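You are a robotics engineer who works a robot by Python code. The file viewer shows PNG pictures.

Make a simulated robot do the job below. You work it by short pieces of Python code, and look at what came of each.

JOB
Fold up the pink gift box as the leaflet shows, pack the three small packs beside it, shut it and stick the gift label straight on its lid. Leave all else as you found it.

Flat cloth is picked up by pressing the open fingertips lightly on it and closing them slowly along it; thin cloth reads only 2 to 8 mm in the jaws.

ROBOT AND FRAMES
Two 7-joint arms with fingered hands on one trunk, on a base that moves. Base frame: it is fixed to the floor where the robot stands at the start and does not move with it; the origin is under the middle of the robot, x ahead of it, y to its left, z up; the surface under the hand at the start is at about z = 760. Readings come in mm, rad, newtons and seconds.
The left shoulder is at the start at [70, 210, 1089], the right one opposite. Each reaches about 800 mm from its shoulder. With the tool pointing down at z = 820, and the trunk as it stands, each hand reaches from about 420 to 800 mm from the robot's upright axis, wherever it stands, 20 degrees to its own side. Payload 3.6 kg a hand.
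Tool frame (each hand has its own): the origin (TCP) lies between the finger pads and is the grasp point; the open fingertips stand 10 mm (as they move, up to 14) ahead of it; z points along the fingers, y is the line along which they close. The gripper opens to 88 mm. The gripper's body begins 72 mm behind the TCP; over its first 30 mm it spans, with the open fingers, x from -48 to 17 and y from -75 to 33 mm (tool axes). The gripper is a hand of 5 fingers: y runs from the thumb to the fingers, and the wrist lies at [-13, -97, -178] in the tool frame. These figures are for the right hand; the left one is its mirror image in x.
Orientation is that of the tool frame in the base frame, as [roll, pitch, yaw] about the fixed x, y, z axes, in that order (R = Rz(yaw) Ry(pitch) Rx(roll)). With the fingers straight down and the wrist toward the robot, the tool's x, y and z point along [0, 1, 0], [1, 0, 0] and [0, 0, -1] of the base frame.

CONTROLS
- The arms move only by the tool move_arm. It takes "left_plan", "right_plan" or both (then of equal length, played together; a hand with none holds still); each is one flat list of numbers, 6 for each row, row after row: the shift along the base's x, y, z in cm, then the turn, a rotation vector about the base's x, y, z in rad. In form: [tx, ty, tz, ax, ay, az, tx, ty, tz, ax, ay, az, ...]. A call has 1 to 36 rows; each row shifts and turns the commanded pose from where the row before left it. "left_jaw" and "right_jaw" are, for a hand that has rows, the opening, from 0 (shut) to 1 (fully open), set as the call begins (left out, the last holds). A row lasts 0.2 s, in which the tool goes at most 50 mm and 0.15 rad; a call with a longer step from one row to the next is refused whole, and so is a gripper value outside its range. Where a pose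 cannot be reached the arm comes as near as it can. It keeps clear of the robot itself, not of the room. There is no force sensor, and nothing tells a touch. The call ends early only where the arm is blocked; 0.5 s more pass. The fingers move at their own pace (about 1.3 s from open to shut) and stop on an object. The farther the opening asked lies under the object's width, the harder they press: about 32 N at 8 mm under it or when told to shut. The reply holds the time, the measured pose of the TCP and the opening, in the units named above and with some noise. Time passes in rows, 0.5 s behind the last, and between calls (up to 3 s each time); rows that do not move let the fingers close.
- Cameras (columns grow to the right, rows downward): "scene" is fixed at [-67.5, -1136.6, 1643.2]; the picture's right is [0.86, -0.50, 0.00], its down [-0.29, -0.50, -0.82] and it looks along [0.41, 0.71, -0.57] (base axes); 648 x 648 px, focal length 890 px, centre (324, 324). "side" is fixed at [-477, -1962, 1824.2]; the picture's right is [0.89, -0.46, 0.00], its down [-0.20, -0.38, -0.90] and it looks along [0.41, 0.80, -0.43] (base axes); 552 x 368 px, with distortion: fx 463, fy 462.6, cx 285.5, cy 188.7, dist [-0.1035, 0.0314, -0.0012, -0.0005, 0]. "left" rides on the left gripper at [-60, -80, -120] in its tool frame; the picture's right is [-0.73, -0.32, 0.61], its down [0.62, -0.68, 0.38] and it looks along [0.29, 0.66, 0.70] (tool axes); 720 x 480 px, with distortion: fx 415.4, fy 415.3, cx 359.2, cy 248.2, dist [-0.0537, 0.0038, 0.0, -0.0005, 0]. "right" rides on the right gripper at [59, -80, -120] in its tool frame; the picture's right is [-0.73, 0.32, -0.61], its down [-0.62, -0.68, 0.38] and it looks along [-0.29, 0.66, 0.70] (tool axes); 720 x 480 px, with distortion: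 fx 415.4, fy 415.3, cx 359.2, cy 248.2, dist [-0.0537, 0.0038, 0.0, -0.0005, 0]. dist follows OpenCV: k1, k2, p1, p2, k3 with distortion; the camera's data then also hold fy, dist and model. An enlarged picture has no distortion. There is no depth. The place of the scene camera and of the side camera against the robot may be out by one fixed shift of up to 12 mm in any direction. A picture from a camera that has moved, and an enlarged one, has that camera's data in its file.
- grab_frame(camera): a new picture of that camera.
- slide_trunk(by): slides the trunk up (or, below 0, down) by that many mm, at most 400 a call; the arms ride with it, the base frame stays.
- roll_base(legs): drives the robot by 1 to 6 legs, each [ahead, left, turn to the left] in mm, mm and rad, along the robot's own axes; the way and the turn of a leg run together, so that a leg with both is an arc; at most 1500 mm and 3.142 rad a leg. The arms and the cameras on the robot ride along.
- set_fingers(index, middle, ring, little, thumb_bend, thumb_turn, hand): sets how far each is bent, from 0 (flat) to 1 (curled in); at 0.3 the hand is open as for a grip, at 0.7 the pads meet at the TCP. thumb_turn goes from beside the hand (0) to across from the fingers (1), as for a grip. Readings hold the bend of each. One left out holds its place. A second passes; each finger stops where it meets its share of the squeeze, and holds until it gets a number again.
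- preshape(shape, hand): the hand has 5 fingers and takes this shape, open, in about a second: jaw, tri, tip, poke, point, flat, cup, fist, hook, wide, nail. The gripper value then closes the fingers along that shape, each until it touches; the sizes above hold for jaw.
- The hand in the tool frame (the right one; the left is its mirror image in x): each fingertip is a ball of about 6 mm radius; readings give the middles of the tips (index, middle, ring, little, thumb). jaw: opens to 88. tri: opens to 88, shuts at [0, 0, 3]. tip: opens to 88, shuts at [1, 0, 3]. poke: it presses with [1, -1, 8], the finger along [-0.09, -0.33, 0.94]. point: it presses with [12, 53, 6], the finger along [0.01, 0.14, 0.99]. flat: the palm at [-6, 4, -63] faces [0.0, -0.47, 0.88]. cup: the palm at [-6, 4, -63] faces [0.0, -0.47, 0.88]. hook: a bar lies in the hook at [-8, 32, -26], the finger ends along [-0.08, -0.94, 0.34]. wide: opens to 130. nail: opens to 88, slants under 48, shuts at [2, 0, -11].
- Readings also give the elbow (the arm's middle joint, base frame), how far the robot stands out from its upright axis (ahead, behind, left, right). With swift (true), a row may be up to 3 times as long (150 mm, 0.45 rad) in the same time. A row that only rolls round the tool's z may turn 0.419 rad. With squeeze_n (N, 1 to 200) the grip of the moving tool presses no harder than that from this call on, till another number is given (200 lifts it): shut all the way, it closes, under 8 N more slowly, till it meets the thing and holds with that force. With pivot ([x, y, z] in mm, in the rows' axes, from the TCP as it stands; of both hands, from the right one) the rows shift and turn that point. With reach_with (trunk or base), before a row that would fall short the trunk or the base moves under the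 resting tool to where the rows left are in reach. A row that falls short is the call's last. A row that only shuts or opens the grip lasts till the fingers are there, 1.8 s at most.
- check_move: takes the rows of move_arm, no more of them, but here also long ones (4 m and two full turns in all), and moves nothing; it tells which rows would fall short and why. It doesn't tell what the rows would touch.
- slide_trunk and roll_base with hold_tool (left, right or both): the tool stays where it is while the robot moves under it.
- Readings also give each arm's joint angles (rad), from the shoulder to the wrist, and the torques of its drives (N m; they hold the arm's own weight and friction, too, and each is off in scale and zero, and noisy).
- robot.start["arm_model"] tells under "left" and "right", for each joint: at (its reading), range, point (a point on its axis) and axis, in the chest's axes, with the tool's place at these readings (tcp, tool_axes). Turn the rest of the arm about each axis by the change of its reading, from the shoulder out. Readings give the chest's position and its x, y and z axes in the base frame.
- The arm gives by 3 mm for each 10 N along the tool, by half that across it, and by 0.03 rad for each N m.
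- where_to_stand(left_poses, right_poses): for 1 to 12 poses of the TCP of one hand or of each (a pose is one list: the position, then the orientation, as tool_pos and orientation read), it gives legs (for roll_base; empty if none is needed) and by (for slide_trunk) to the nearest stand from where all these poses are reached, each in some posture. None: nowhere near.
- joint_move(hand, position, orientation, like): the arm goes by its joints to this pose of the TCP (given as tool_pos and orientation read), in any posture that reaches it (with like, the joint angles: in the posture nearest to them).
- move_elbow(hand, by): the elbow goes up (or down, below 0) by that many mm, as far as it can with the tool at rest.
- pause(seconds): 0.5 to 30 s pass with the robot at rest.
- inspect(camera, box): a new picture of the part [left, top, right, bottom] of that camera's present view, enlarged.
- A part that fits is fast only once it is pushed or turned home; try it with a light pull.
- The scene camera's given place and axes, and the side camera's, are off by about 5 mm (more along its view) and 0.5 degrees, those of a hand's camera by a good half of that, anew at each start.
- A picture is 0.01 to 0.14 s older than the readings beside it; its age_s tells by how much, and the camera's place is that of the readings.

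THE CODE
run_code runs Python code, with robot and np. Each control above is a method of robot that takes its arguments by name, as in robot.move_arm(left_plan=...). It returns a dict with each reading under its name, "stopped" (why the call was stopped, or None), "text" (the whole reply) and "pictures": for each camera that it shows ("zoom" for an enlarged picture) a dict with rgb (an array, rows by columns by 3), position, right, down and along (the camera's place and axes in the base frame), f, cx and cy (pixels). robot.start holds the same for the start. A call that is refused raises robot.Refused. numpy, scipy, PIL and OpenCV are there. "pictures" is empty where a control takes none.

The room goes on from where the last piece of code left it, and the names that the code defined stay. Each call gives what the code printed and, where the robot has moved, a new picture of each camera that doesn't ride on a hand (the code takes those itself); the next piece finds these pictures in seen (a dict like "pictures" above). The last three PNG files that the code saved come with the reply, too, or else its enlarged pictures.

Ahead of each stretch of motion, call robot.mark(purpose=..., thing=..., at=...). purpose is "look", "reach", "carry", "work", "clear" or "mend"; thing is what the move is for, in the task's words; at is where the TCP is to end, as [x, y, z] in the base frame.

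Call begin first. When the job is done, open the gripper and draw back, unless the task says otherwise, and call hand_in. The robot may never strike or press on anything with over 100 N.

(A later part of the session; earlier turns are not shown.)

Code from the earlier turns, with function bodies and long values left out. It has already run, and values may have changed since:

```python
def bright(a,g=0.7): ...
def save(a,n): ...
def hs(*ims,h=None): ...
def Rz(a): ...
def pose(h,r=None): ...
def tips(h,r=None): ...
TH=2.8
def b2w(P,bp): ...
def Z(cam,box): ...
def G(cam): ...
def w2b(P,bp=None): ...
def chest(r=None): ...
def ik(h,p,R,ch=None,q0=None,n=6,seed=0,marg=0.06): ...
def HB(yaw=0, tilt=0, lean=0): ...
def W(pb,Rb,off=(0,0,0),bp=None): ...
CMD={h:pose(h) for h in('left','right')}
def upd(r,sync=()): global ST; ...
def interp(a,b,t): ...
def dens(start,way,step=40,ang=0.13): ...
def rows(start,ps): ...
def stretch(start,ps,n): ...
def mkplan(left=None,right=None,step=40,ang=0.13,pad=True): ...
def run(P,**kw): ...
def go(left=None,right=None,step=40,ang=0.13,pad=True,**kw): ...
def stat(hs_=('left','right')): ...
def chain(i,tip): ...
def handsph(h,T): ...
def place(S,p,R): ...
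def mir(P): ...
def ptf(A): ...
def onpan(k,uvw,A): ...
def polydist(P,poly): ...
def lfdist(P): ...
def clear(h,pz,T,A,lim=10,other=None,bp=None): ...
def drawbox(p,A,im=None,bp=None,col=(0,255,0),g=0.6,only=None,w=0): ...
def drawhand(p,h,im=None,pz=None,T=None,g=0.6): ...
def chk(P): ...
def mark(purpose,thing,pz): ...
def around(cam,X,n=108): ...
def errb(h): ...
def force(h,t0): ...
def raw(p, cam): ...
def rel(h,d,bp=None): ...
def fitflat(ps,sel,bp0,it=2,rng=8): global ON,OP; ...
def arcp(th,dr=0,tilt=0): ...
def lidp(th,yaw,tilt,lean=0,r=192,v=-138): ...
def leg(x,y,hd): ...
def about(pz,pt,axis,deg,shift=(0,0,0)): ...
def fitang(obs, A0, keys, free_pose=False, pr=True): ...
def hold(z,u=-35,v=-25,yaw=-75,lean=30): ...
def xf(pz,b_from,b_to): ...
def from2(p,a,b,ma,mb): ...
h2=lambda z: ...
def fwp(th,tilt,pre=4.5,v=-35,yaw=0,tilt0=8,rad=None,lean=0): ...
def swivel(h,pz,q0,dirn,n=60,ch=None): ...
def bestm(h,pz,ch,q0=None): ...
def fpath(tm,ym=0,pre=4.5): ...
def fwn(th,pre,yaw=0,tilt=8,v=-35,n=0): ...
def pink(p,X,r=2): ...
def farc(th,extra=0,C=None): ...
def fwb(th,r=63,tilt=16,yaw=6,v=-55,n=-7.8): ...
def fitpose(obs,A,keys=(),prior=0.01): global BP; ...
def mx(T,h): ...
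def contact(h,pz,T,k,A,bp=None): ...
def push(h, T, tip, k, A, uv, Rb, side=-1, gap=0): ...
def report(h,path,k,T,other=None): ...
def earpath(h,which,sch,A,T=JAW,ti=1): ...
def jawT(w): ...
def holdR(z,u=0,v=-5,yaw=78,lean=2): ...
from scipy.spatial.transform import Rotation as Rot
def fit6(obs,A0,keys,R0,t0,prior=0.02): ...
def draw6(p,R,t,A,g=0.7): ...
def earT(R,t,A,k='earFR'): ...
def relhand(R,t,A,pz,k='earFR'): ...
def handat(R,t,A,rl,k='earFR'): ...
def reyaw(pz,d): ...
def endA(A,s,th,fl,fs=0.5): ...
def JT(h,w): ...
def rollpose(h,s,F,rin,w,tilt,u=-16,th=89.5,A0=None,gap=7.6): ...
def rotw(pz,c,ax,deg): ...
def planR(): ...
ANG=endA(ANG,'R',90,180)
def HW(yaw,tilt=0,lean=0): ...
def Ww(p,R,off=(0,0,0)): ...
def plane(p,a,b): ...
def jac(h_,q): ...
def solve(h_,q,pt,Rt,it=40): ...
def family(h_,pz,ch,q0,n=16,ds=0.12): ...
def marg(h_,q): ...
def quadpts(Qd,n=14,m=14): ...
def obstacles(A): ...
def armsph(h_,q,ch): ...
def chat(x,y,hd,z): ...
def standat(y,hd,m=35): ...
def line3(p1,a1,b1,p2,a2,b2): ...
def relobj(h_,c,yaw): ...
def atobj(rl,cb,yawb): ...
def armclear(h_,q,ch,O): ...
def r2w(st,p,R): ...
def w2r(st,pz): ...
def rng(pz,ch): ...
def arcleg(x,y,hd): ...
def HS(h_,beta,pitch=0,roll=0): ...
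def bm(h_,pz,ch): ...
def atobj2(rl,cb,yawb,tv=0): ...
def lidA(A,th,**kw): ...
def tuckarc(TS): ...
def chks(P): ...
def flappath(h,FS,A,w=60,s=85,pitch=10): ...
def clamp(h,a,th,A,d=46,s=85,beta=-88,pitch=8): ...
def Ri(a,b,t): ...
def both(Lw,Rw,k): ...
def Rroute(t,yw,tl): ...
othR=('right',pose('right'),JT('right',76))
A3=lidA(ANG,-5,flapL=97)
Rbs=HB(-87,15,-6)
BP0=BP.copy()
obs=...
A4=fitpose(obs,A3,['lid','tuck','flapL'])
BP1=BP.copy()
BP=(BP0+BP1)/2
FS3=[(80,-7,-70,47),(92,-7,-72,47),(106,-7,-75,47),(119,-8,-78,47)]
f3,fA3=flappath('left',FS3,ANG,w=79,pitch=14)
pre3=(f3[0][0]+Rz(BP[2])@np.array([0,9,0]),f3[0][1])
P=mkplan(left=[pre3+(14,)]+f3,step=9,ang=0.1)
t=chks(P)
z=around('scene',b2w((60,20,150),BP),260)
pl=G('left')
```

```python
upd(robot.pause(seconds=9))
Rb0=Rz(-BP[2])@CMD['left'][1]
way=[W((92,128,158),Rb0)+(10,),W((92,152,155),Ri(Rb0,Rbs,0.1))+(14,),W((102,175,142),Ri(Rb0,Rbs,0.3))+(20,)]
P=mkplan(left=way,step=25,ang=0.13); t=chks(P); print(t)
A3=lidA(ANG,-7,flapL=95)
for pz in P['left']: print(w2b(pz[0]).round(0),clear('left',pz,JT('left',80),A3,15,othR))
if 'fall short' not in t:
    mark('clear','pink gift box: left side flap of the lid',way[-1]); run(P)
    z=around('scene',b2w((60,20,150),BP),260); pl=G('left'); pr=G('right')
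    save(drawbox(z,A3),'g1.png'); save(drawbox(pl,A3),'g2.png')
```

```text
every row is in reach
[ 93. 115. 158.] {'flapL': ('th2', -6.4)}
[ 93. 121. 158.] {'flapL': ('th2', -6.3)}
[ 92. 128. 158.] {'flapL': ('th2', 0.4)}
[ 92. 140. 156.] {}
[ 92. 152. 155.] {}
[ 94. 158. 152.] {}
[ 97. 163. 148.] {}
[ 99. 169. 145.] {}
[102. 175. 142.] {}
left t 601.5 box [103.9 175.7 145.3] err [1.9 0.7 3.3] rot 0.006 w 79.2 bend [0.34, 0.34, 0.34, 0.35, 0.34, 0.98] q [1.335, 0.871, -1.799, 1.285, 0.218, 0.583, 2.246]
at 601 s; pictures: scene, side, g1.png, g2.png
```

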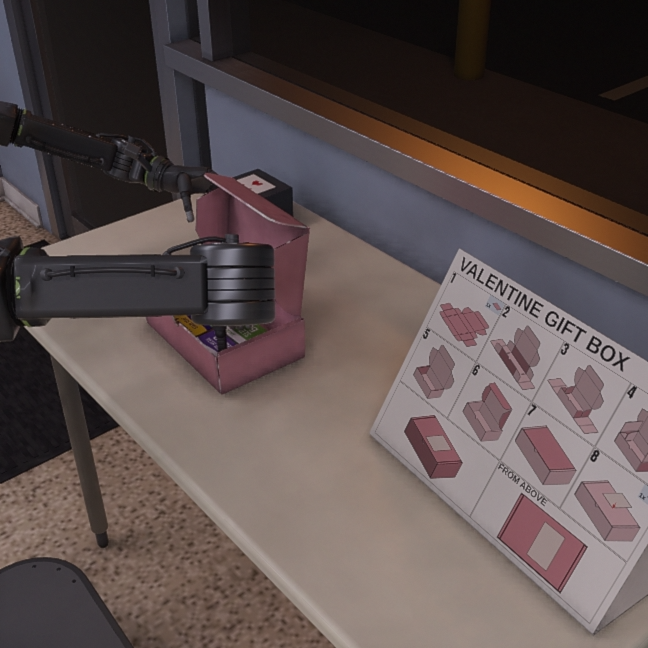

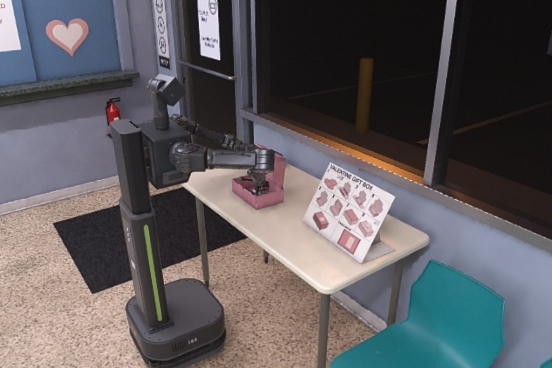

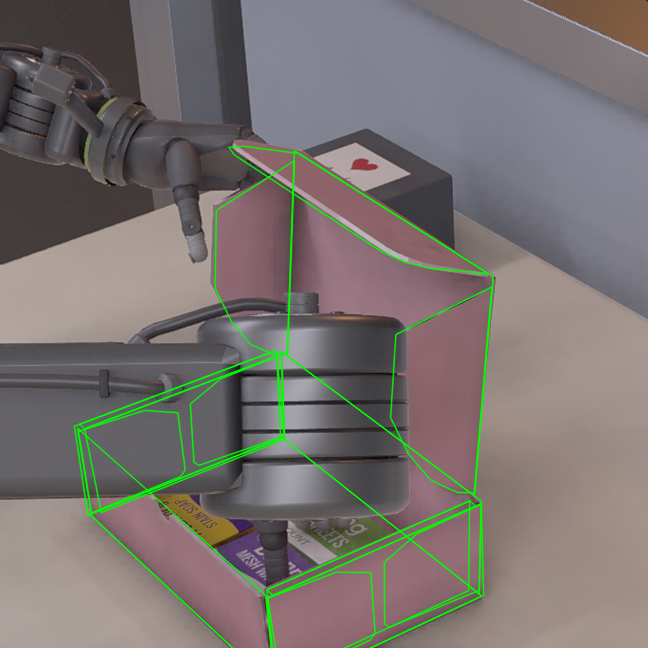

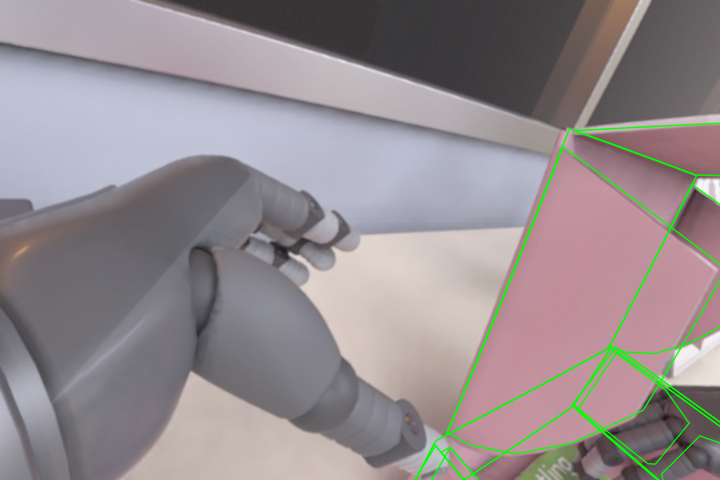

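```python
BP0=BP.copy()
obs=[(z,'lid',(307,-112,0),(494,277)),(z,'flapL',(278,175.5,0),(214,206)),(z,'flapL',(221,175.5,0),(212,282)),(pl,'flapL',(278,175.5,0),(716,268)),(pl,'lid',(307,112,0),(565,131)),(z,'front',(-152,-119.5,0),(266,594))]
A4=fitpose(obs,A3,['lid','flapL']); print(BP-BP0,A4['lid']-3); BP=BP0.copy()
z1=around('right',b2w((80,112,80),BP),150); z2=around('scene',b2w((70,-112,85),BP),80)
save(hs(bright(z1['rgb'],0.7),bright(z2['rgb'],0.7)),'g1.png'); print(TH)
```

```text
dpose [1.5 0.4] -0.47 {'lid': -3.9, 'flapL': 88.4} [ 0.1 -0.1 -0.5 -0.2  0.1  1.  -0.2 -0.1 -0.  -1.5 -0.1  0.3]
[ 1.435  0.584 -0.008  0.   ] -6.917478158310603
2.8
at 601 s; pictures: g1.png
```

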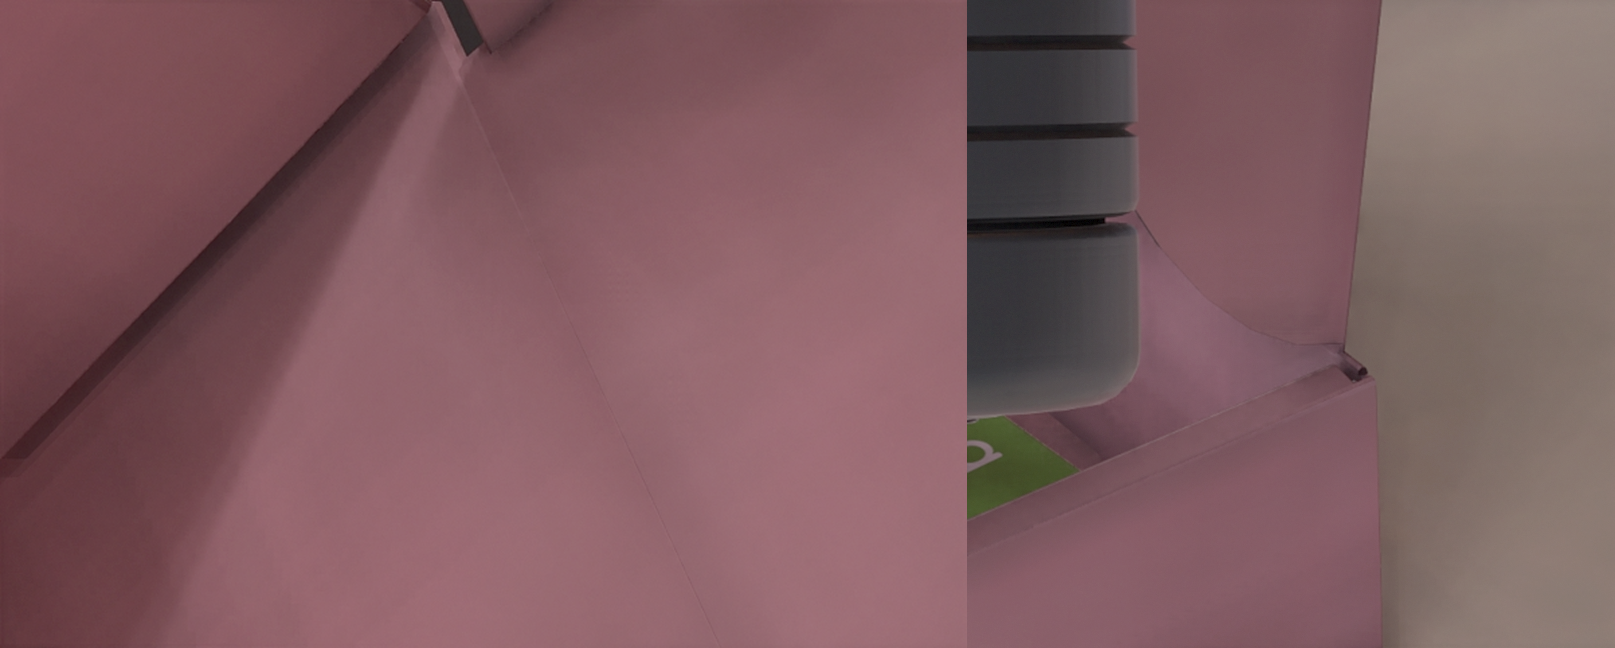

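```python
BP=BP0+np.array([0.7,0.3,-0.004,0]); ANG.update(lidA(ANG,-6.9,flapL=88.4,tuck=74))
from scipy.optimize import least_squares
VV=28
def cup(th,b,tl,T,dt=None,gap=0.0):
    B=lidA(ANG,th,tuck=b); Rb=HB(0,tl,0); F=ptf(B); nt=F['tuck'][0][:,2]; nl=F['lid'][0][:,2]
    def pz(d): return W(onpan('tuck',(307+d,VV,0),B)-nt*7.4,Rb,T[4])
    def fg(d):
        p,R=pz(d); X=w2b(p+T[:3]@R.T); L=(X-F['lid'][1])@F['lid'][0]; return (-(L[:,2]-TH/2)-7.4).min(),307-L[:,0].mean()
    if dt is None:
        lo,hi=5,80
        for _ in range(16):
            m=(lo+hi)/2
            if fg(m)[0]>gap: lo=m
            else: hi=m
        dt=lo
    return pz(dt),B,dt,fg(dt)
T=jawT(52)
CS=[(-7,74,0,50),(0,79,0,50),(10,83,0,49),(20,85,0,49),(30,85,0,None),(40,85,5,None),(50,85,12,None),(58,86,19,None),(62,97,27,None),(65,107,36,None),(68,107,39,None),(72,104,40,None)]
cp=[]
for th,b,tl,dt in CS:
    pz,B,d,g=cup(th,b,tl,T,dt); cp.append(pz); print(th,b,tl,w2b(pz[0]).round(0),round(d,1),np.round(g,1),'tip',onpan('tuck',(374,0,0),B).round(0)[[0,2]],clear('right',pz,T,B,8),bm('right',pz,chest()))
```

```text
-7 74 0 [ 91.  28. 260.] 50 [ 10.1 -28.9] tip [ 40. 254.] {'tuck': ('th2', 0.0)} 0.43
0 79 0 [ 68.  28. 251.] 50 [  8.9 -17. ] tip [ 17. 242.] {'tuck': ('th2', -0.0)} 0.42
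10 83 0 [ 39.  28. 237.] 49 [ 7.8 -2.3] tip [-11. 223.] {'lid': ('idx2', 7.9), 'tuck': ('th2', 0.0)} 0.39
20 85 0 [ 13.  28. 220.] 49 [ 4.4 10.2] tip [-35. 203.] {'lid': ('idx2', 4.4), 'tuck': ('th2', -0.0)} 0.36
30 85 0 [ -9.  28. 200.] 48.6 [ 0.  20.4] tip [-55. 180.] {'lid': ('idx2', 0.0), 'tuck': ('th2', -0.0)} 0.33
40 85 5 [-27.  28. 181.] 45.6 [ 0.  25.4] tip [-72. 155.] {'lid': ('idx2', 0.0), 'tuck': ('th2', 0.0)} 0.34
50 85 12 [-41.  28. 160.] 43.6 [ 0.  28.3] tip [-83. 127.] {'lid': ('idx2', 0.0), 'tuck': ('th2', -0.0)} 0.25
58 86 19 [-51.  28. 142.] 42.7 [ 0. 30.] tip [-88. 102.] {'lid': ('mid2', 0.0), 'tuck': ('th2', 0.0)} 0.17
62 97 27 [-50.  28. 128.] 44.2 [ 0.  34.8] tip [-78.  85.] {'lid': ('idx2', 0.0), 'tuck': ('th2', -0.0)} 0.14
65 107 36 [-49.  28. 116.] 48.3 [ 0.  38.1] tip [-67.  73.] {'lid': ('idx2', 0.0), 'tuck': ('th2', -0.0)} 0.29
68 107 39 [-51.  28. 109.] 48.3 [ 0.  38.1] tip [-67.  66.] {'front': ('th2', 5.3), 'lid': ('idx2', 0.0), 'tuck': ('th2', -0.0)} 0.36
72 104 40 [-54.  28. 102.] 46.2 [ 0.  37.9] tip [-69.  55.] {'front': ('th2', -2.5), 'lid': ('idx2', 0.0), 'tuck': ('th2', -0.0)} 0.38
at 601 s; pictures: none, as the robot has not moved
```

```python
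def cup(th,b,tl,T,dt=None,gap=0.0,ro=0,yaw=0):
    B=lidA(ANG,th,tuck=b); Rb=HB(yaw,tl,0)@Rot.from_euler('y',np.radians(ro)).as_matrix(); F=ptf(B); nt=F['tuck'][0][:,2]
    def pz(d): return W(onpan('tuck',(307+d,VV,0),B)-nt*7.4,Rb,T[4])
    def fg(d):
        p,R=pz(d); X=w2b(p+T[:4]@R.T); L=(X-F['lid'][1])@F['lid'][0]; g=-(L[:,2]-TH/2)-7.4; return g.min(),307-L[:3,0].mean()
    if dt is None:
        lo,hi=5,80
        for _ in range(16):
            m=(lo+hi)/2
            if fg(m)[0]>gap: lo=m
            else: hi=m
        dt=lo
    return pz(dt),B,dt,fg(dt)
CS=[(-7,74,0,50),(0,79,0,50),(10,83,0,49),(20,85,0,49),(30,85,0,None),(40,85,3,None),(50,85,7,None),(58,86,11,None),(62,97,15,None),(65,107,19,None),(68,107,20,None),(72,104,20,None)]
Rr0=Rz(-BP[2])@CMD['right'][1]
for ro,yaw in((0,0),(10,0),(8,8)):
    cp=[]
    for th,b,tl,dt in CS:
        pz,B,d,g=cup(th,b,tl,T,dt,ro=ro,yaw=yaw); cp.append(pz)
        print(th,b,tl,w2b(pz[0]).round(0),round(d,1),np.round(g,1),clear('right',pz,T,B,8),bm('right',pz,chest()))
    R1=Rz(-BP[2])@cp[0][1]
    app=[W((-14,-42,60),Rr0)+(25,),W((-28,-38,110),Ri(Rr0,R1,0.1)),W((-48,-25,180),Ri(Rr0,R1,0.4)),W((-42,-5,245),Ri(Rr0,R1,0.7)),W((-5,15,288),Ri(Rr0,R1,0.9)),W((50,26,292),R1),(cp[0][0]+[0,0,14],cp[0][1])]
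    P=mkplan(right=app+cp,step=45,ang=0.15); print(len(P['right']),chks(P))
```

```text
-7 74 0 [ 91.  28. 260.] 50 [  8.4 -28.9] {'tuck': ('th2', 0.0)} 0.43
0 79 0 [ 68.  28. 251.] 50 [  8.9 -17. ] {'tuck': ('th2', -0.0)} 0.42
10 83 0 [ 39.  28. 237.] 49 [ 7.8 -2.3] {'lid': ('idx2', 7.9), 'tuck': ('th2', 0.0)} 0.39
20 85 0 [ 13.  28. 220.] 49 [ 4.4 10.2] {'lid': ('idx2', 4.4), 'tuck': ('th2', -0.0)} 0.36
30 85 0 [ -9.  28. 200.] 48.6 [ 0.  20.4] {'lid': ('idx2', 0.0), 'tuck': ('th2', -0.0)} 0.33
40 85 3 [-25.  28. 181.] 44.3 [ 0.  27.3] {'lid': ('idx2', 0.0), 'tuck': ('th2', -0.0)} 0.34
50 85 7 [-38.  28. 160.] 39.9 [ 0.  32.9] {'lid': ('mid2', 0.0), 'tuck': ('th2', -0.0)} 0.28
58 86 11 [-45.  28. 143.] 36.4 [ 0. 37.] {'lid': ('mid2', 0.0), 'tuck': ('th2', 0.0)} 0.24
62 97 15 [-44.  28. 130.] 35.2 [ 0.  43.9] {'lid': ('mid2', 0.0), 'tuck': ('th2', 0.0)} 0.17
65 107 19 [-41.  28. 121.] 36.1 [ 0.  49.6] {'lid': ('mid2', 0.0), 'tuck': ('th2', -0.0)} 0.14
68 107 20 [-43.  28. 115.] 34.3 [ 0.  50.6] {'lid': ('mid2', 0.0), 'tuck': ('th2', 0.0)} 0.12
72 104 20 [-45.  28. 108.] 30.6 [ 0.  50.8] {'lid': ('mid2', 0.0), 'tuck': ('th2', -0.0)} 0.11
25 every row is in reach
-7 74 0 [ 91.  27. 260.] 50 [  9.1 -27.4] {'tuck': ('th2', 0.0)} 0.46
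0 79 0 [ 68.  27. 251.] 50 [  8.9 -15.4] {'tuck': ('th2', -0.0)} 0.46
10 83 0 [ 39.  27. 237.] 49 [ 7.9 -0.8] {'lid': ('mid2', 7.9), 'tuck': ('th2', 0.0)} 0.47
20 85 0 [ 13.  27. 220.] 49 [ 4.1 11.7] {'lid': ('mid2', 4.1), 'tuck': ('th2', -0.0)} 0.45
30 85 0 [ -9.  27. 200.] 48.0 [ 0.  21.8] {'lid': ('mid2', 0.0), 'tuck': ('th2', 0.0)} 0.45
40 85 3 [-24.  27. 181.] 43.3 [ 0.  28.7] {'lid': ('mid2', 0.0), 'tuck': ('th2', -0.0)} 0.37
50 85 7 [-37.  27. 161.] 38.8 [ 0.  34.1] {'lid': ('mid2', 0.0), 'tuck': ('th2', 0.0)} 0.34
58 86 11 [-45.  27. 144.] 35.3 [ 0.  38.2] {'lid': ('mid2', 0.0), 'tuck': ('th2', 0.0)} 0.24
62 97 15 [-43.  27. 131.] 34.0 [ 0.  44.8] {'lid': ('mid2', 0.0), 'tuck': ('th2', -0.0)} 0.22
65 107 19 [-41.  27. 122.] 34.9 [ 0.  50.4] {'lid': ('mid2', 0.0), 'tuck': ('th2', -0.0)} 0.13
68 107 20 [-43.  27. 116.] 33.1 [ 0.  51.3] {'lid': ('mid2', 0.0), 'tuck': ('th2', 0.0)} 0.13
72 104 20 [-45.  27. 109.] 29.3 [ 0.  51.5] {'lid': ('mid2', 0.0), 'tuck': ('th2', -0.0)} 0.16
25 every row is in reach
-7 74 0 [ 91.  32. 260.] 50 [  8.8 -27.7] {'tuck': ('th2', 0.0)} 0.5
0 79 0 [ 67.  32. 251.] 50 [  7.6 -15.7] {'tuck': ('th2', -0.0)} 0.52
10 83 0 [ 39.  32. 237.] 49 [ 6.7 -1. ] {'lid': ('idx2', 6.9), 'tuck': ('th2', 0.0)} 0.48
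20 85 0 [ 13.  32. 220.] 49 [ 3.4 11.6] {'lid': ('idx2', 3.4), 'tuck': ('th2', -0.0)} 0.45
30 85 0 [ -9.  32. 200.] 47.9 [ 0.  21.9] {'lid': ('idx2', 0.0), 'tuck': ('th2', -0.0)} 0.48
40 85 3 [-25.  32. 181.] 43.7 [ 0.  28.8] {'lid': ('idx2', 0.0), 'tuck': ('th2', -0.0)} 0.45
50 85 7 [-38.  32. 161.] 39.4 [ 0.  34.3] {'lid': ('mid2', 0.0), 'tuck': ('th2', 0.0)} 0.35
58 86 11 [-45.  31. 143.] 35.8 [ 0.  38.4] {'lid': ('mid2', 0.0), 'tuck': ('th2', 0.0)} 0.33
62 97 15 [-44.  31. 131.] 34.6 [ 0.  45.2] {'lid': ('mid2', 0.0), 'tuck': ('th2', -0.0)} 0.24
65 107 19 [-41.  31. 121.] 35.4 [ 0.  50.9] {'lid': ('mid2', 0.0), 'tuck': ('th2', 0.0)} 0.21
68 107 20 [-43.  31. 116.] 33.6 [ 0.  51.9] {'lid': ('mid2', 0.0), 'tuck': ('th2', -0.0)} 0.18
72 104 20 [-46.  31. 109.] 29.8 [ 0. 52.] {'lid': ('mid2', 0.0), 'tuck': ('th2', -0.0)} 0.16
26 every row is in reach
at 601 s; pictures: scene, side
```

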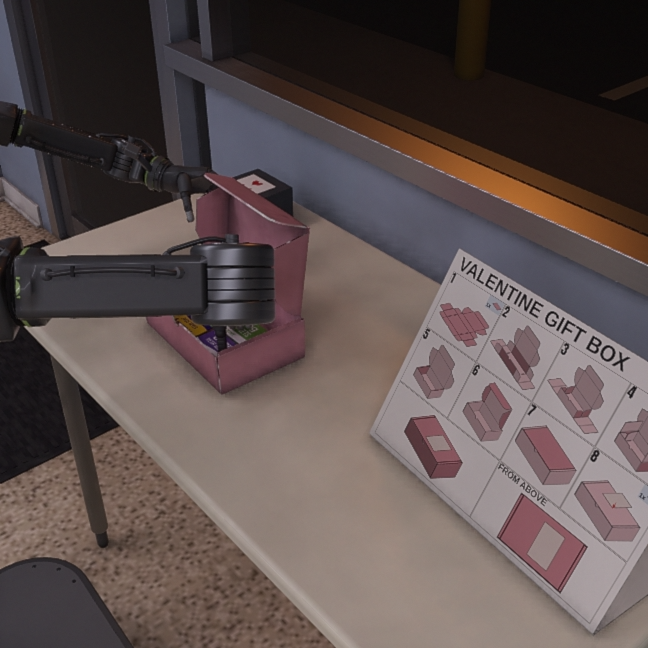

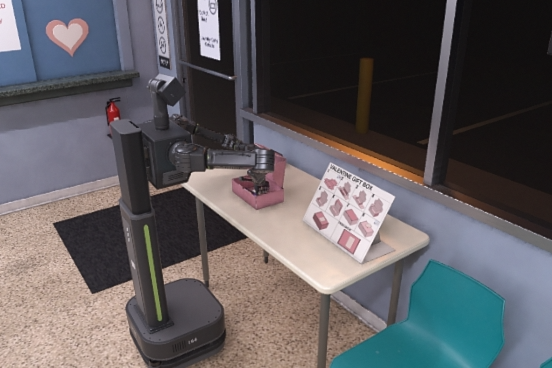

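```python
RO=dict(ro=8,yaw=8); cps=[cup(th,b,tl,T,dt,**RO) for th,b,tl,dt in CS]; cp=[c[0] for c in cps]
R1=Rz(-BP[2])@cp[0][1]
app=[W((-14,-42,60),Rr0)+(25,),W((-28,-38,110),Ri(Rr0,R1,0.1)),W((-50,-25,180),Ri(Rr0,R1,0.4)),W((-46,-5,245),Ri(Rr0,R1,0.7)),W((-8,16,290),Ri(Rr0,R1,0.9)),W((50,29,294),R1),(cp[0][0]+[0,0,14],cp[0][1],25)]
P=mkplan(right=app,step=38,ang=0.14); t=chks(P); print(len(P['right']),t)
othL=('left',pose('left'),JT('left',79))
bad=False
for i,pz in enumerate(P['right']):
    c=clear('right',pz,JT('right',78 if i<7 else 52),ANG,14,othL); print(w2b(pz[0]).round(0),c); bad|=any(v[1]<3 for v in c.values())
if 'fall short' not in t and not bad:
    mark('reach','pink gift box: lid',app[-1])
    r=run({'right':P['right'][:4]})
    if not r.get('stopped'): r=run({'right':P['right'][4:]},right_jaw=0.59)
    Tm=(tips('right')-pose('right')[0])@pose('right')[1]; print(Tm.round(1),T.round(1))
    z=around('scene',b2w((40,10,150),BP),260); pr=G('right')
    save(drawbox(z,ANG),'g1.png'); save(drawbox(pr,ANG),'g2.png')
```

```text
14 every row is in reach
[-13. -42.  38.] {}
[-14. -42.  60.] {}
[-21. -40.  85.] {}
[-28. -38. 110.] {}
[-39. -31. 145.] {}
[-50. -25. 180.] {}
[-48. -15. 212.] {}
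[-46.  -5. 245.] {}
[-27.   5. 268.] {}
[ -8.  16. 290.] {}
[ 21.  22. 292.] {}
[ 50.  29. 294.] {}
[ 70.  30. 284.] {}
[ 91.  32. 274.] {'tuck': ('th2', 13.1)}
right t 602.8 box [-28.9 -38.  110.5] err [-0.9  0.   0.5] rot 0.001 w 79.1 bend [0.35, 0.34, 0.35, 0.35, 0.33, 0.97] q [1.805, 0.674, -2.124, 2.047, 0.969, -0.641, 0.983]
right t 605.3 box [ 90.9  31.3 273.8] err [ 0.1 -0.4 -0. ] rot 0.004 w 54.8 bend [0.47, 0.47, 0.46, 0.46, 0.44, 1.0] q [1.957, 0.335, -1.861, 1.517, 1.414, -1.007, 1.192]
[[  5.   32.3   2.5]
 [ -9.   31.9   3.8]
 [-23.   32.6  -0. ]
 [-35.7  34.3  -9.8]
 [ -0.2 -33.5   2.2]] [[  5.   31.6   5.8]
 [ -9.   32.1   6.4]
 [-22.9  32.1   3.4]
 [-36.   31.8 -10.3]
 [  0.1 -32.4   5.4]]
at 605 s; pictures: scene, side, g1.png, g2.png
```

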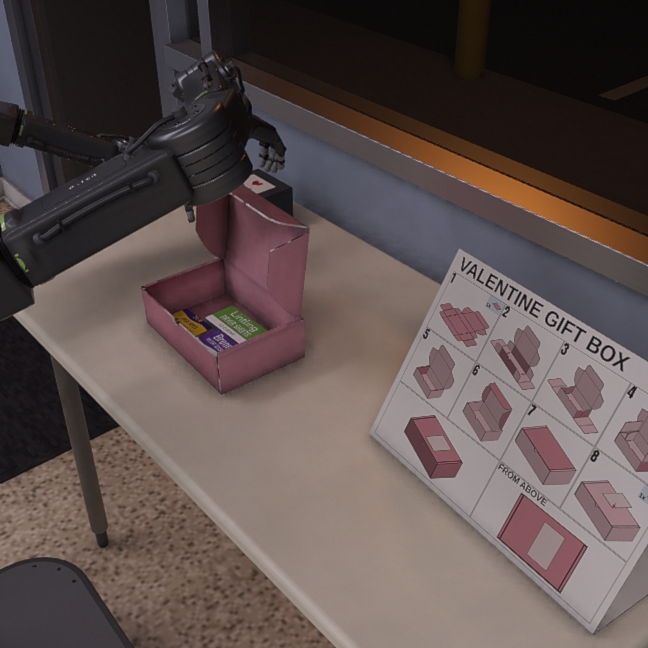

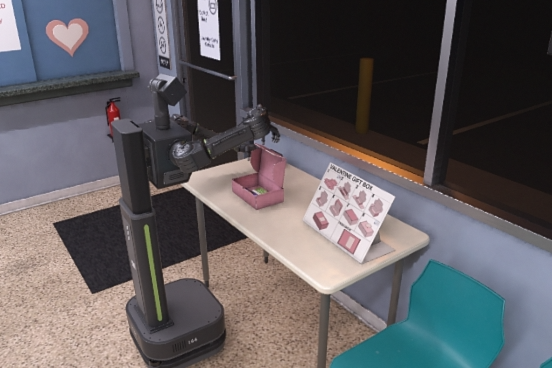

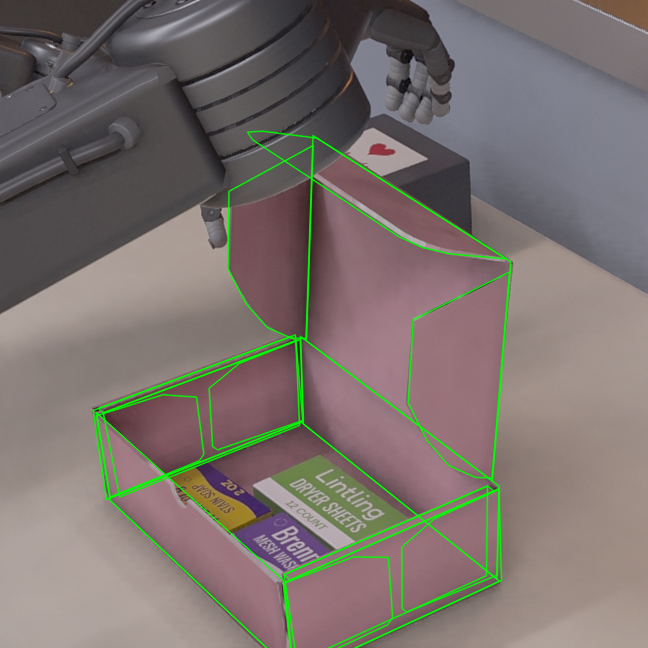

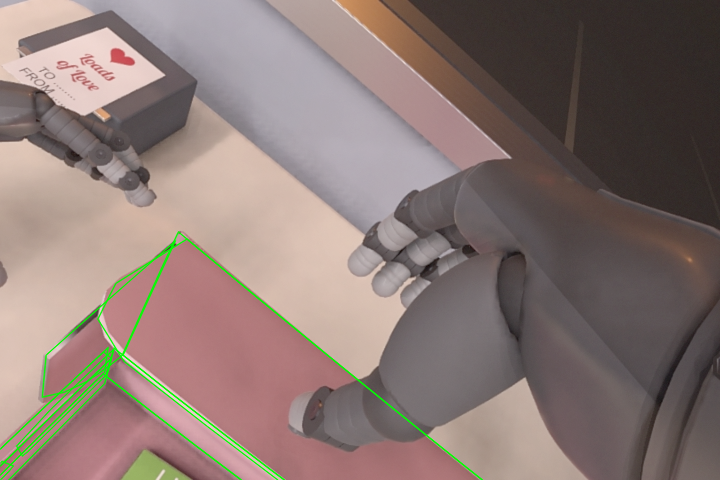

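```python
zlabR=Z('right',[0,0,225,150]); save(zlabR['rgb'],'g3.png')
T=Tm.copy(); cps=[cup(th,b,tl,T,dt,**RO) for th,b,tl,dt in CS]; cp=[c[0] for c in cps]
for c,s in zip(cps,CS): print(s[:3],w2b(c[0][0]).round(0),round(c[2],1),np.round(c[3],1))
P=mkplan(right=[cp[0]+(10,)]+cp[1:5],step=16,ang=0.1); t=chks(P); print(len(P['right']),t)
if 'fall short' not in t:
    mark('work','pink gift box: lid',cp[4]); run(P)
    z=around('scene',b2w((20,10,130),BP),240); pr=G('right'); pl=G('left')
    save(drawbox(z,cps[4][1]),'g1.png'); save(hs(drawbox(pr,cps[4][1]),drawbox(pl,cps[4][1])),'g2.png')
```

```text
(-7, 74, 0) [ 92.  33. 257.] 50 [ 10.5 -27.9]
(0, 79, 0) [ 68.  33. 248.] 50 [  9.4 -15.7]
(10, 83, 0) [ 40.  33. 234.] 49 [ 8.4 -0.7]
(20, 85, 0) [ 14.  33. 217.] 49 [ 5.1 12.1]
(30, 85, 0) [ -9.  33. 197.] 49.1 [ 0.  22.5]
(40, 85, 3) [-24.  33. 178.] 44.4 [ 0.  29.6]
(50, 85, 7) [-37.  32. 157.] 39.7 [ 0.  35.3]
(58, 86, 11) [-44.  32. 140.] 36.0 [ 0.  39.5]
(62, 97, 15) [-42.  32. 128.] 34.8 [ 0.  46.3]
(65, 107, 19) [-39.  32. 119.] 35.6 [ 0. 52.]
(68, 107, 20) [-41.  32. 113.] 33.8 [ 0. 53.]
(72, 104, 20) [-44.  32. 106.] 29.9 [ 0.  53.2]
10 every row is in reach
right t 607.9 box [ -9.8  32.7 198.1] err [-0.7  0.1  1.4] rot 0.003 w 53.6 bend [0.47, 0.47, 0.5, 0.51, 0.44, 0.99] q [1.934, 0.419, -1.955, 1.988, 1.093, -1.044, 1.672]
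at 608 s; pictures: scene, side, g3.png, g1.png, g2.png
```

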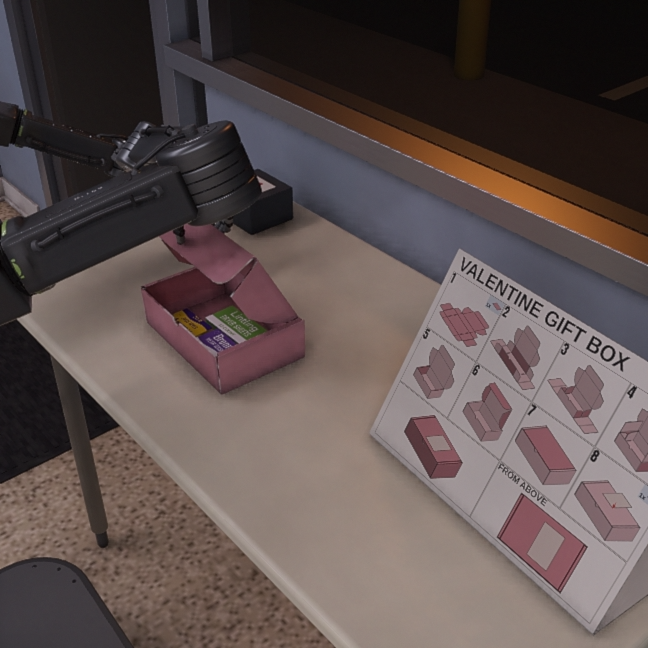

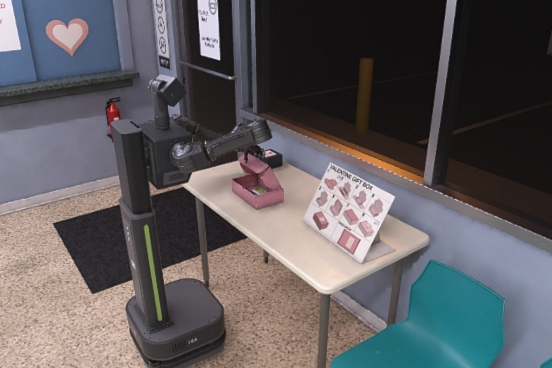

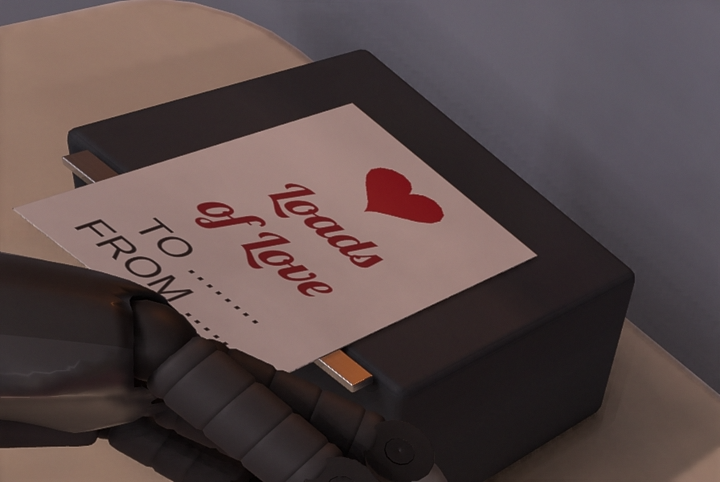

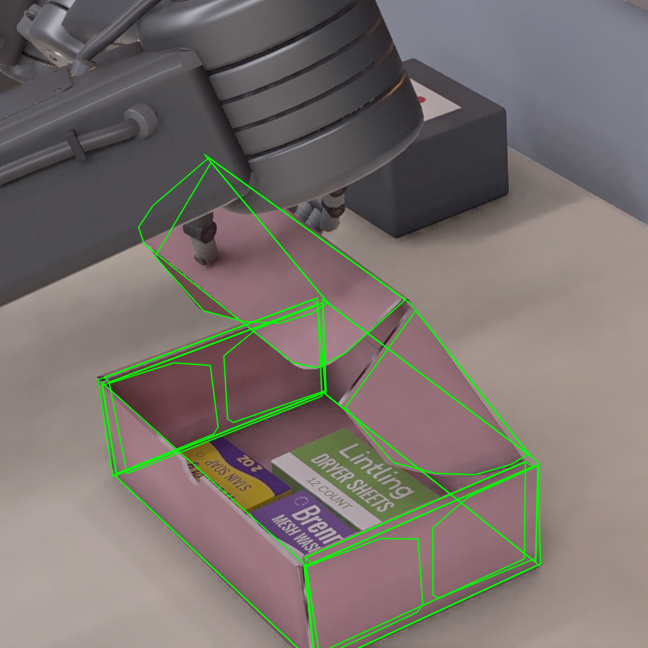

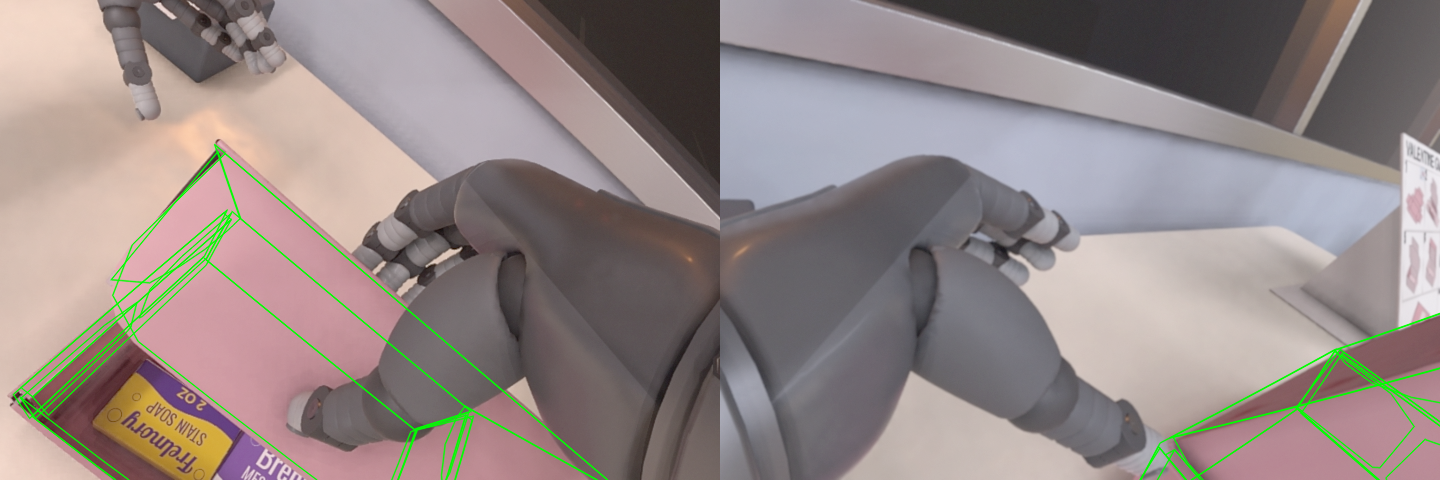

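```python
TL=(tips('left')-pose('left')[0])@pose('left')[1]; print(TL.round(1))
B=cps[6][1]
def gaps(pz,Tt,B):
    F=ptf(B)['back']; X=w2b(pz[0]+Tt@pz[1].T); L=(X-F[1])@F[0]; return (-(L[:,2]-TH/2)-7.4).round(1),X.round(0)
for yw,tl,ln in((-87,15,-6),(-86,12,-6),(-88,10,-7)):
    pz=W((93,58,40),HB(yw,tl,ln)); g,X=gaps(pz,TL,B); print(yw,tl,ln,g,X[[0,4]],clear('left',pz,TL,B,8),bm('left',pz,chest()))
```

```text
[[ -4.5  45.6   4.7]
 [  9.3  45.1   3.5]
 [ 23.   45.7  -0.3]
 [ 36.3  45.4 -13.7]
 [ -0.  -45.8   3.4]]
-87 15 -6 [ 2.8 16.6 30.4 44.2  1.5] [[ 92.  13.  48.]
 [ 89. 101.  25.]] {'back': ('th0', -0.8), 'lid': ('th0', -0.5), 'flapL': ('th0', 4.8)} 0.43
-86 12 -6 [ 3.5 17.3 31.1 44.8  0.8] [[ 92.  12.  45.]
 [ 89. 102.  27.]] {'back': ('th0', -1.3), 'lid': ('th0', -1.3), 'flapL': ('th0', 5.9)} 0.46
-88 10 -7 [ 1.9 15.7 29.6 43.7  2.2] [[ 91.  12.  44.]
 [ 90. 102.  29.]] {'back': ('idx0', 0.1), 'lid': ('idx0', 0.1)} 0.39
at 608 s; pictures: none, as the robot has not moved
```

```python
Rbs=HB(-87.6,10,-9); bs=W((92.5,56,38),Rbs); g,X=gaps(bs,TL,B); print(g,X[[0,4]],clear('left',bs,TL,B,8),bm('left',bs,chest()))
Rl0=Rz(-BP[2])@CMD['left'][1]
Lw=[W((112,150,122),Ri(Rl0,Rbs,0.35)),W((118,110,95),Ri(Rl0,Rbs,0.72)),W((112,72,62),Rbs),W((102,57,41),Rbs),bs]
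Rw=[interp(cp[4],cp[5],0.4),interp(cp[4],cp[5],0.85),interp(cp[5],cp[6],0.3),interp(cp[5],cp[6],0.7),cp[6]]
P=both(Lw,Rw,[4,4,3,2,2]); t=chks(P); print(t); bad=False
for i,(a,b) in enumerate(zip(P['left'],P['right'])):
    Bi=lidA(ANG,30+20*(i+1)/15,tuck=85); c=clear('left',a,TL,Bi,12,('right',b,T)); print(w2b(a[0]).round(0),c); bad|=any(v[1]<0 for v in c.values())
if 'fall short' not in t and not bad:
    mark('work','pink gift box: lid',cp[6]); run(P)
    z=around('scene',b2w((0,10,90),BP),220); pr=G('right'); pl=G('left')
    save(drawbox(z,cps[6][1]),'g1.png'); save(hs(drawbox(pr,cps[6][1]),drawbox(pl,cps[6][1])),'g2.png'); save(hs(pr['rgb'],pl['rgb']),'g3.png')
```

```text
[ 2.  15.7 29.8 44.2  1.1] [[ 90.  10.  42.]
 [ 89. 100.  27.]] {'back': ('th1', 0.4), 'lid': ('idx0', 1.2)} 0.34
every row is in reach
[103. 169. 137.] {}
[106. 163. 132.] {}
[109. 156. 127.] {}
[112. 150. 122.] {}
[113. 140. 115.] {}
[115. 130. 108.] {}
[116. 120. 102.] {}
[118. 110.  95.] {}
[116.  97.  84.] {}
[114.  85.  73.] {}
[112.  72.  62.] {}
[107.  64.  52.] {}
[102.  57.  41.] {'back': ('th1', 9.7), 'lid': ('idx0', 10.6)}
[97. 56. 40.] {'back': ('th1', 5.0), 'lid': ('idx0', 5.8)}
[92. 56. 38.] {'back': ('th1', 0.4), 'lid': ('idx0', 1.2), 'flapL': ('th0', 10.1)}
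left t 612.6 box [93.7 56.1 38.1] err [1.2 0.1 0.1] rot 0.006 w 79.2 bend [0.34, 0.34, 0.34, 0.35, 0.34, 0.98] q [1.396, 0.199, -2.021, 0.618, -0.332, 1.082, 1.648]
right t 612.6 box [-38.3  31.7 158.3] err [-1.8 -0.8  0.9] rot 0.004 w 47.8 bend [0.5, 0.5, 0.52, 0.56, 0.47, 0.99] q [1.845, 0.412, -2.018, 2.15, 0.744, -1.14, 1.937]
at 613 s; pictures: scene, side, g1.png, g2.png, g3.png
```

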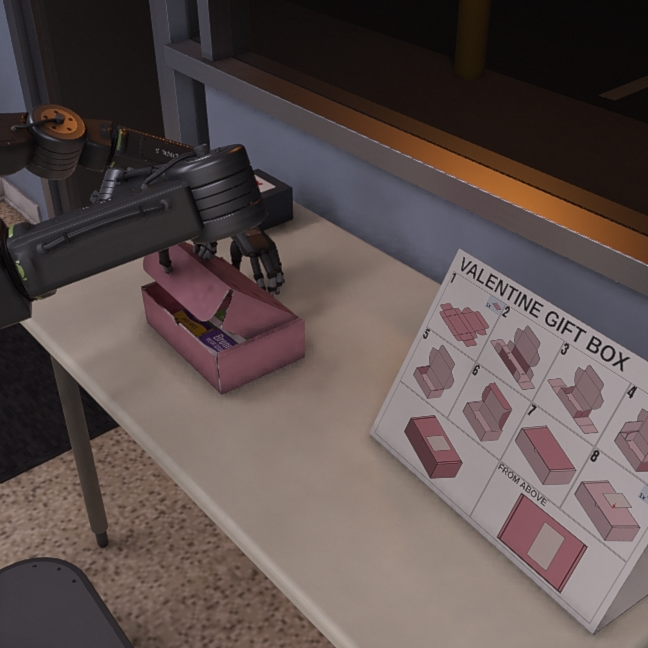

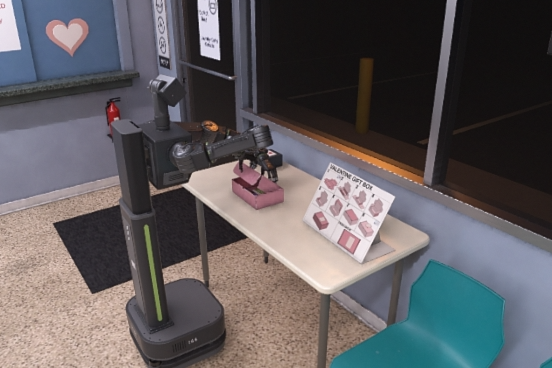

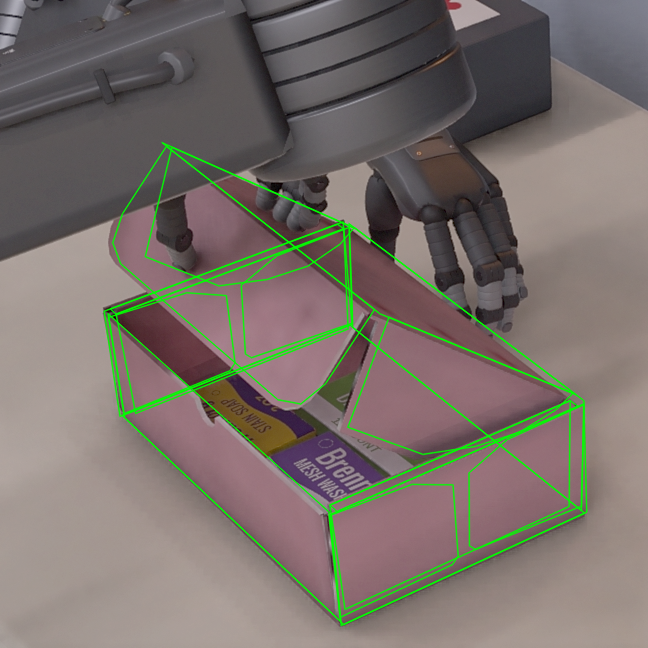

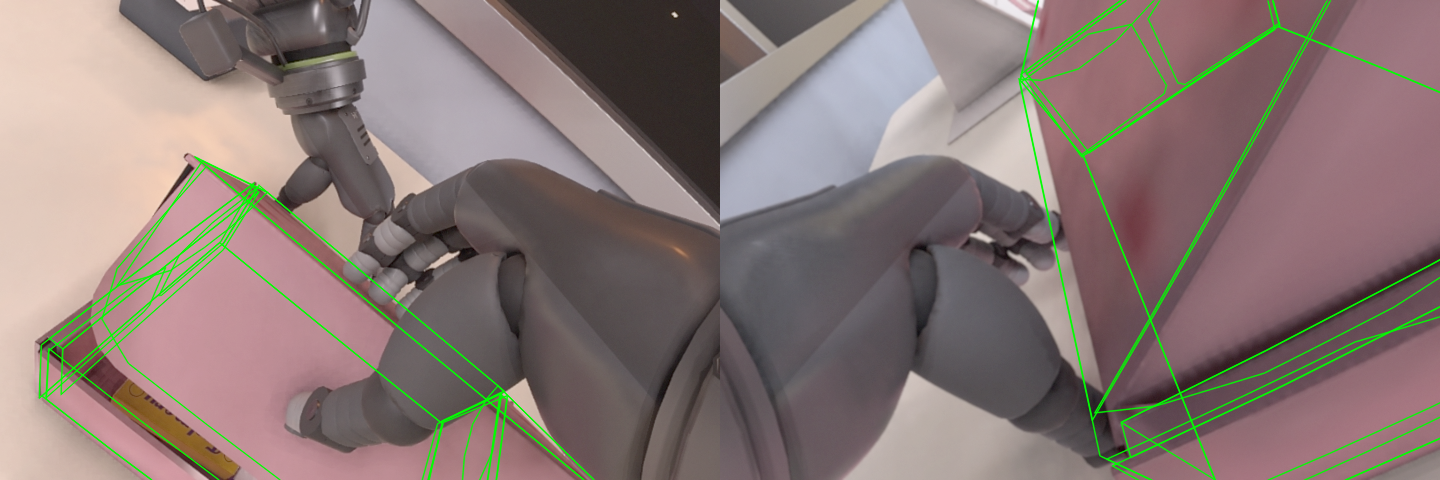

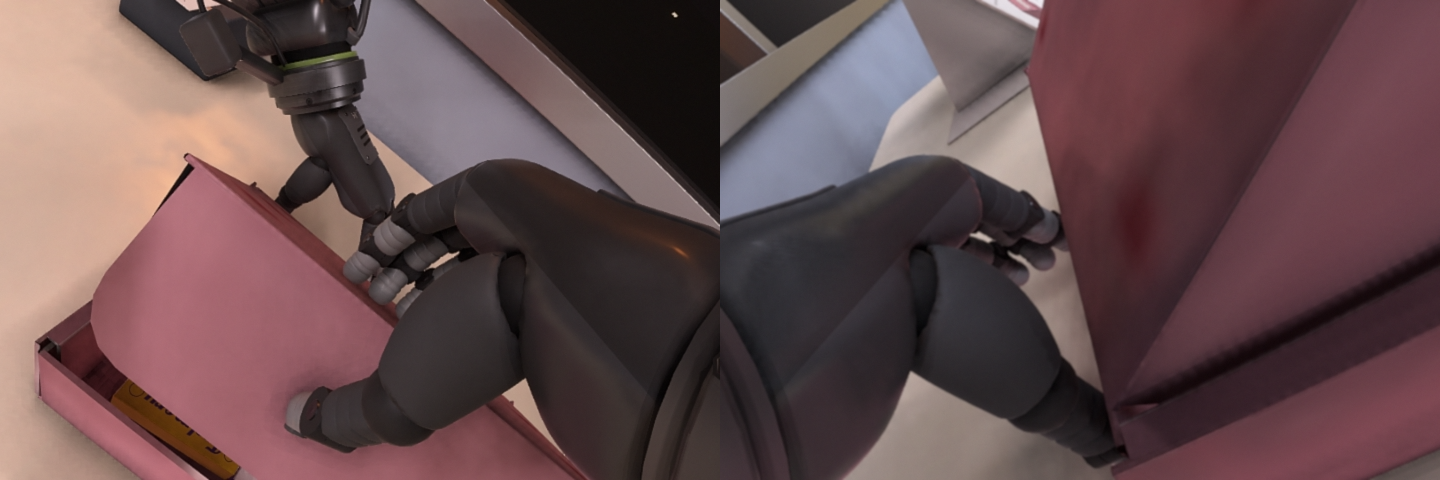

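```python
z2=around('scene',b2w((-60,-90,100),BP),110); r2=Z('right',[0,130,300,480-150+130-130+0]) if False else Z('right',[0,140,330,360+0])
r3=Z('right',[0,280,300,480])
save(drawbox(z2,cps[6][1]),'g1.png'); save(hs(drawbox(r2,cps[6][1]),drawbox(r3,cps[6][1])),'g2.png')
Tm=(tips('right')-pose('right')[0])@pose('right')[1]; print(Tm.round(1)); print(w2b(tips('right')).round(1)); print(w2b(tips('left')).round(1))
```

```text
[[  4.9  27.2   3.5]
 [ -9.4  27.5   2.9]
 [-23.4  26.5   0.4]
 [-35.9  23.4 -10.3]
 [  0.5 -33.    2.4]]
[[-12.   40.9 158.8]
 [ -9.5  26.9 157.5]
 [ -8.5  12.6 157.9]
 [-10.7  -1.7 166.2]
 [-70.6  27.9 151.9]]
[[ 91.7  10.3  42.2]
 [105.5  11.6  41.1]
 [119.6  12.3  42.7]
 [134.7  15.6  53.6]
 [ 90.  100.5  26.7]]
at 613 s; pictures: g1.png, g2.png
```

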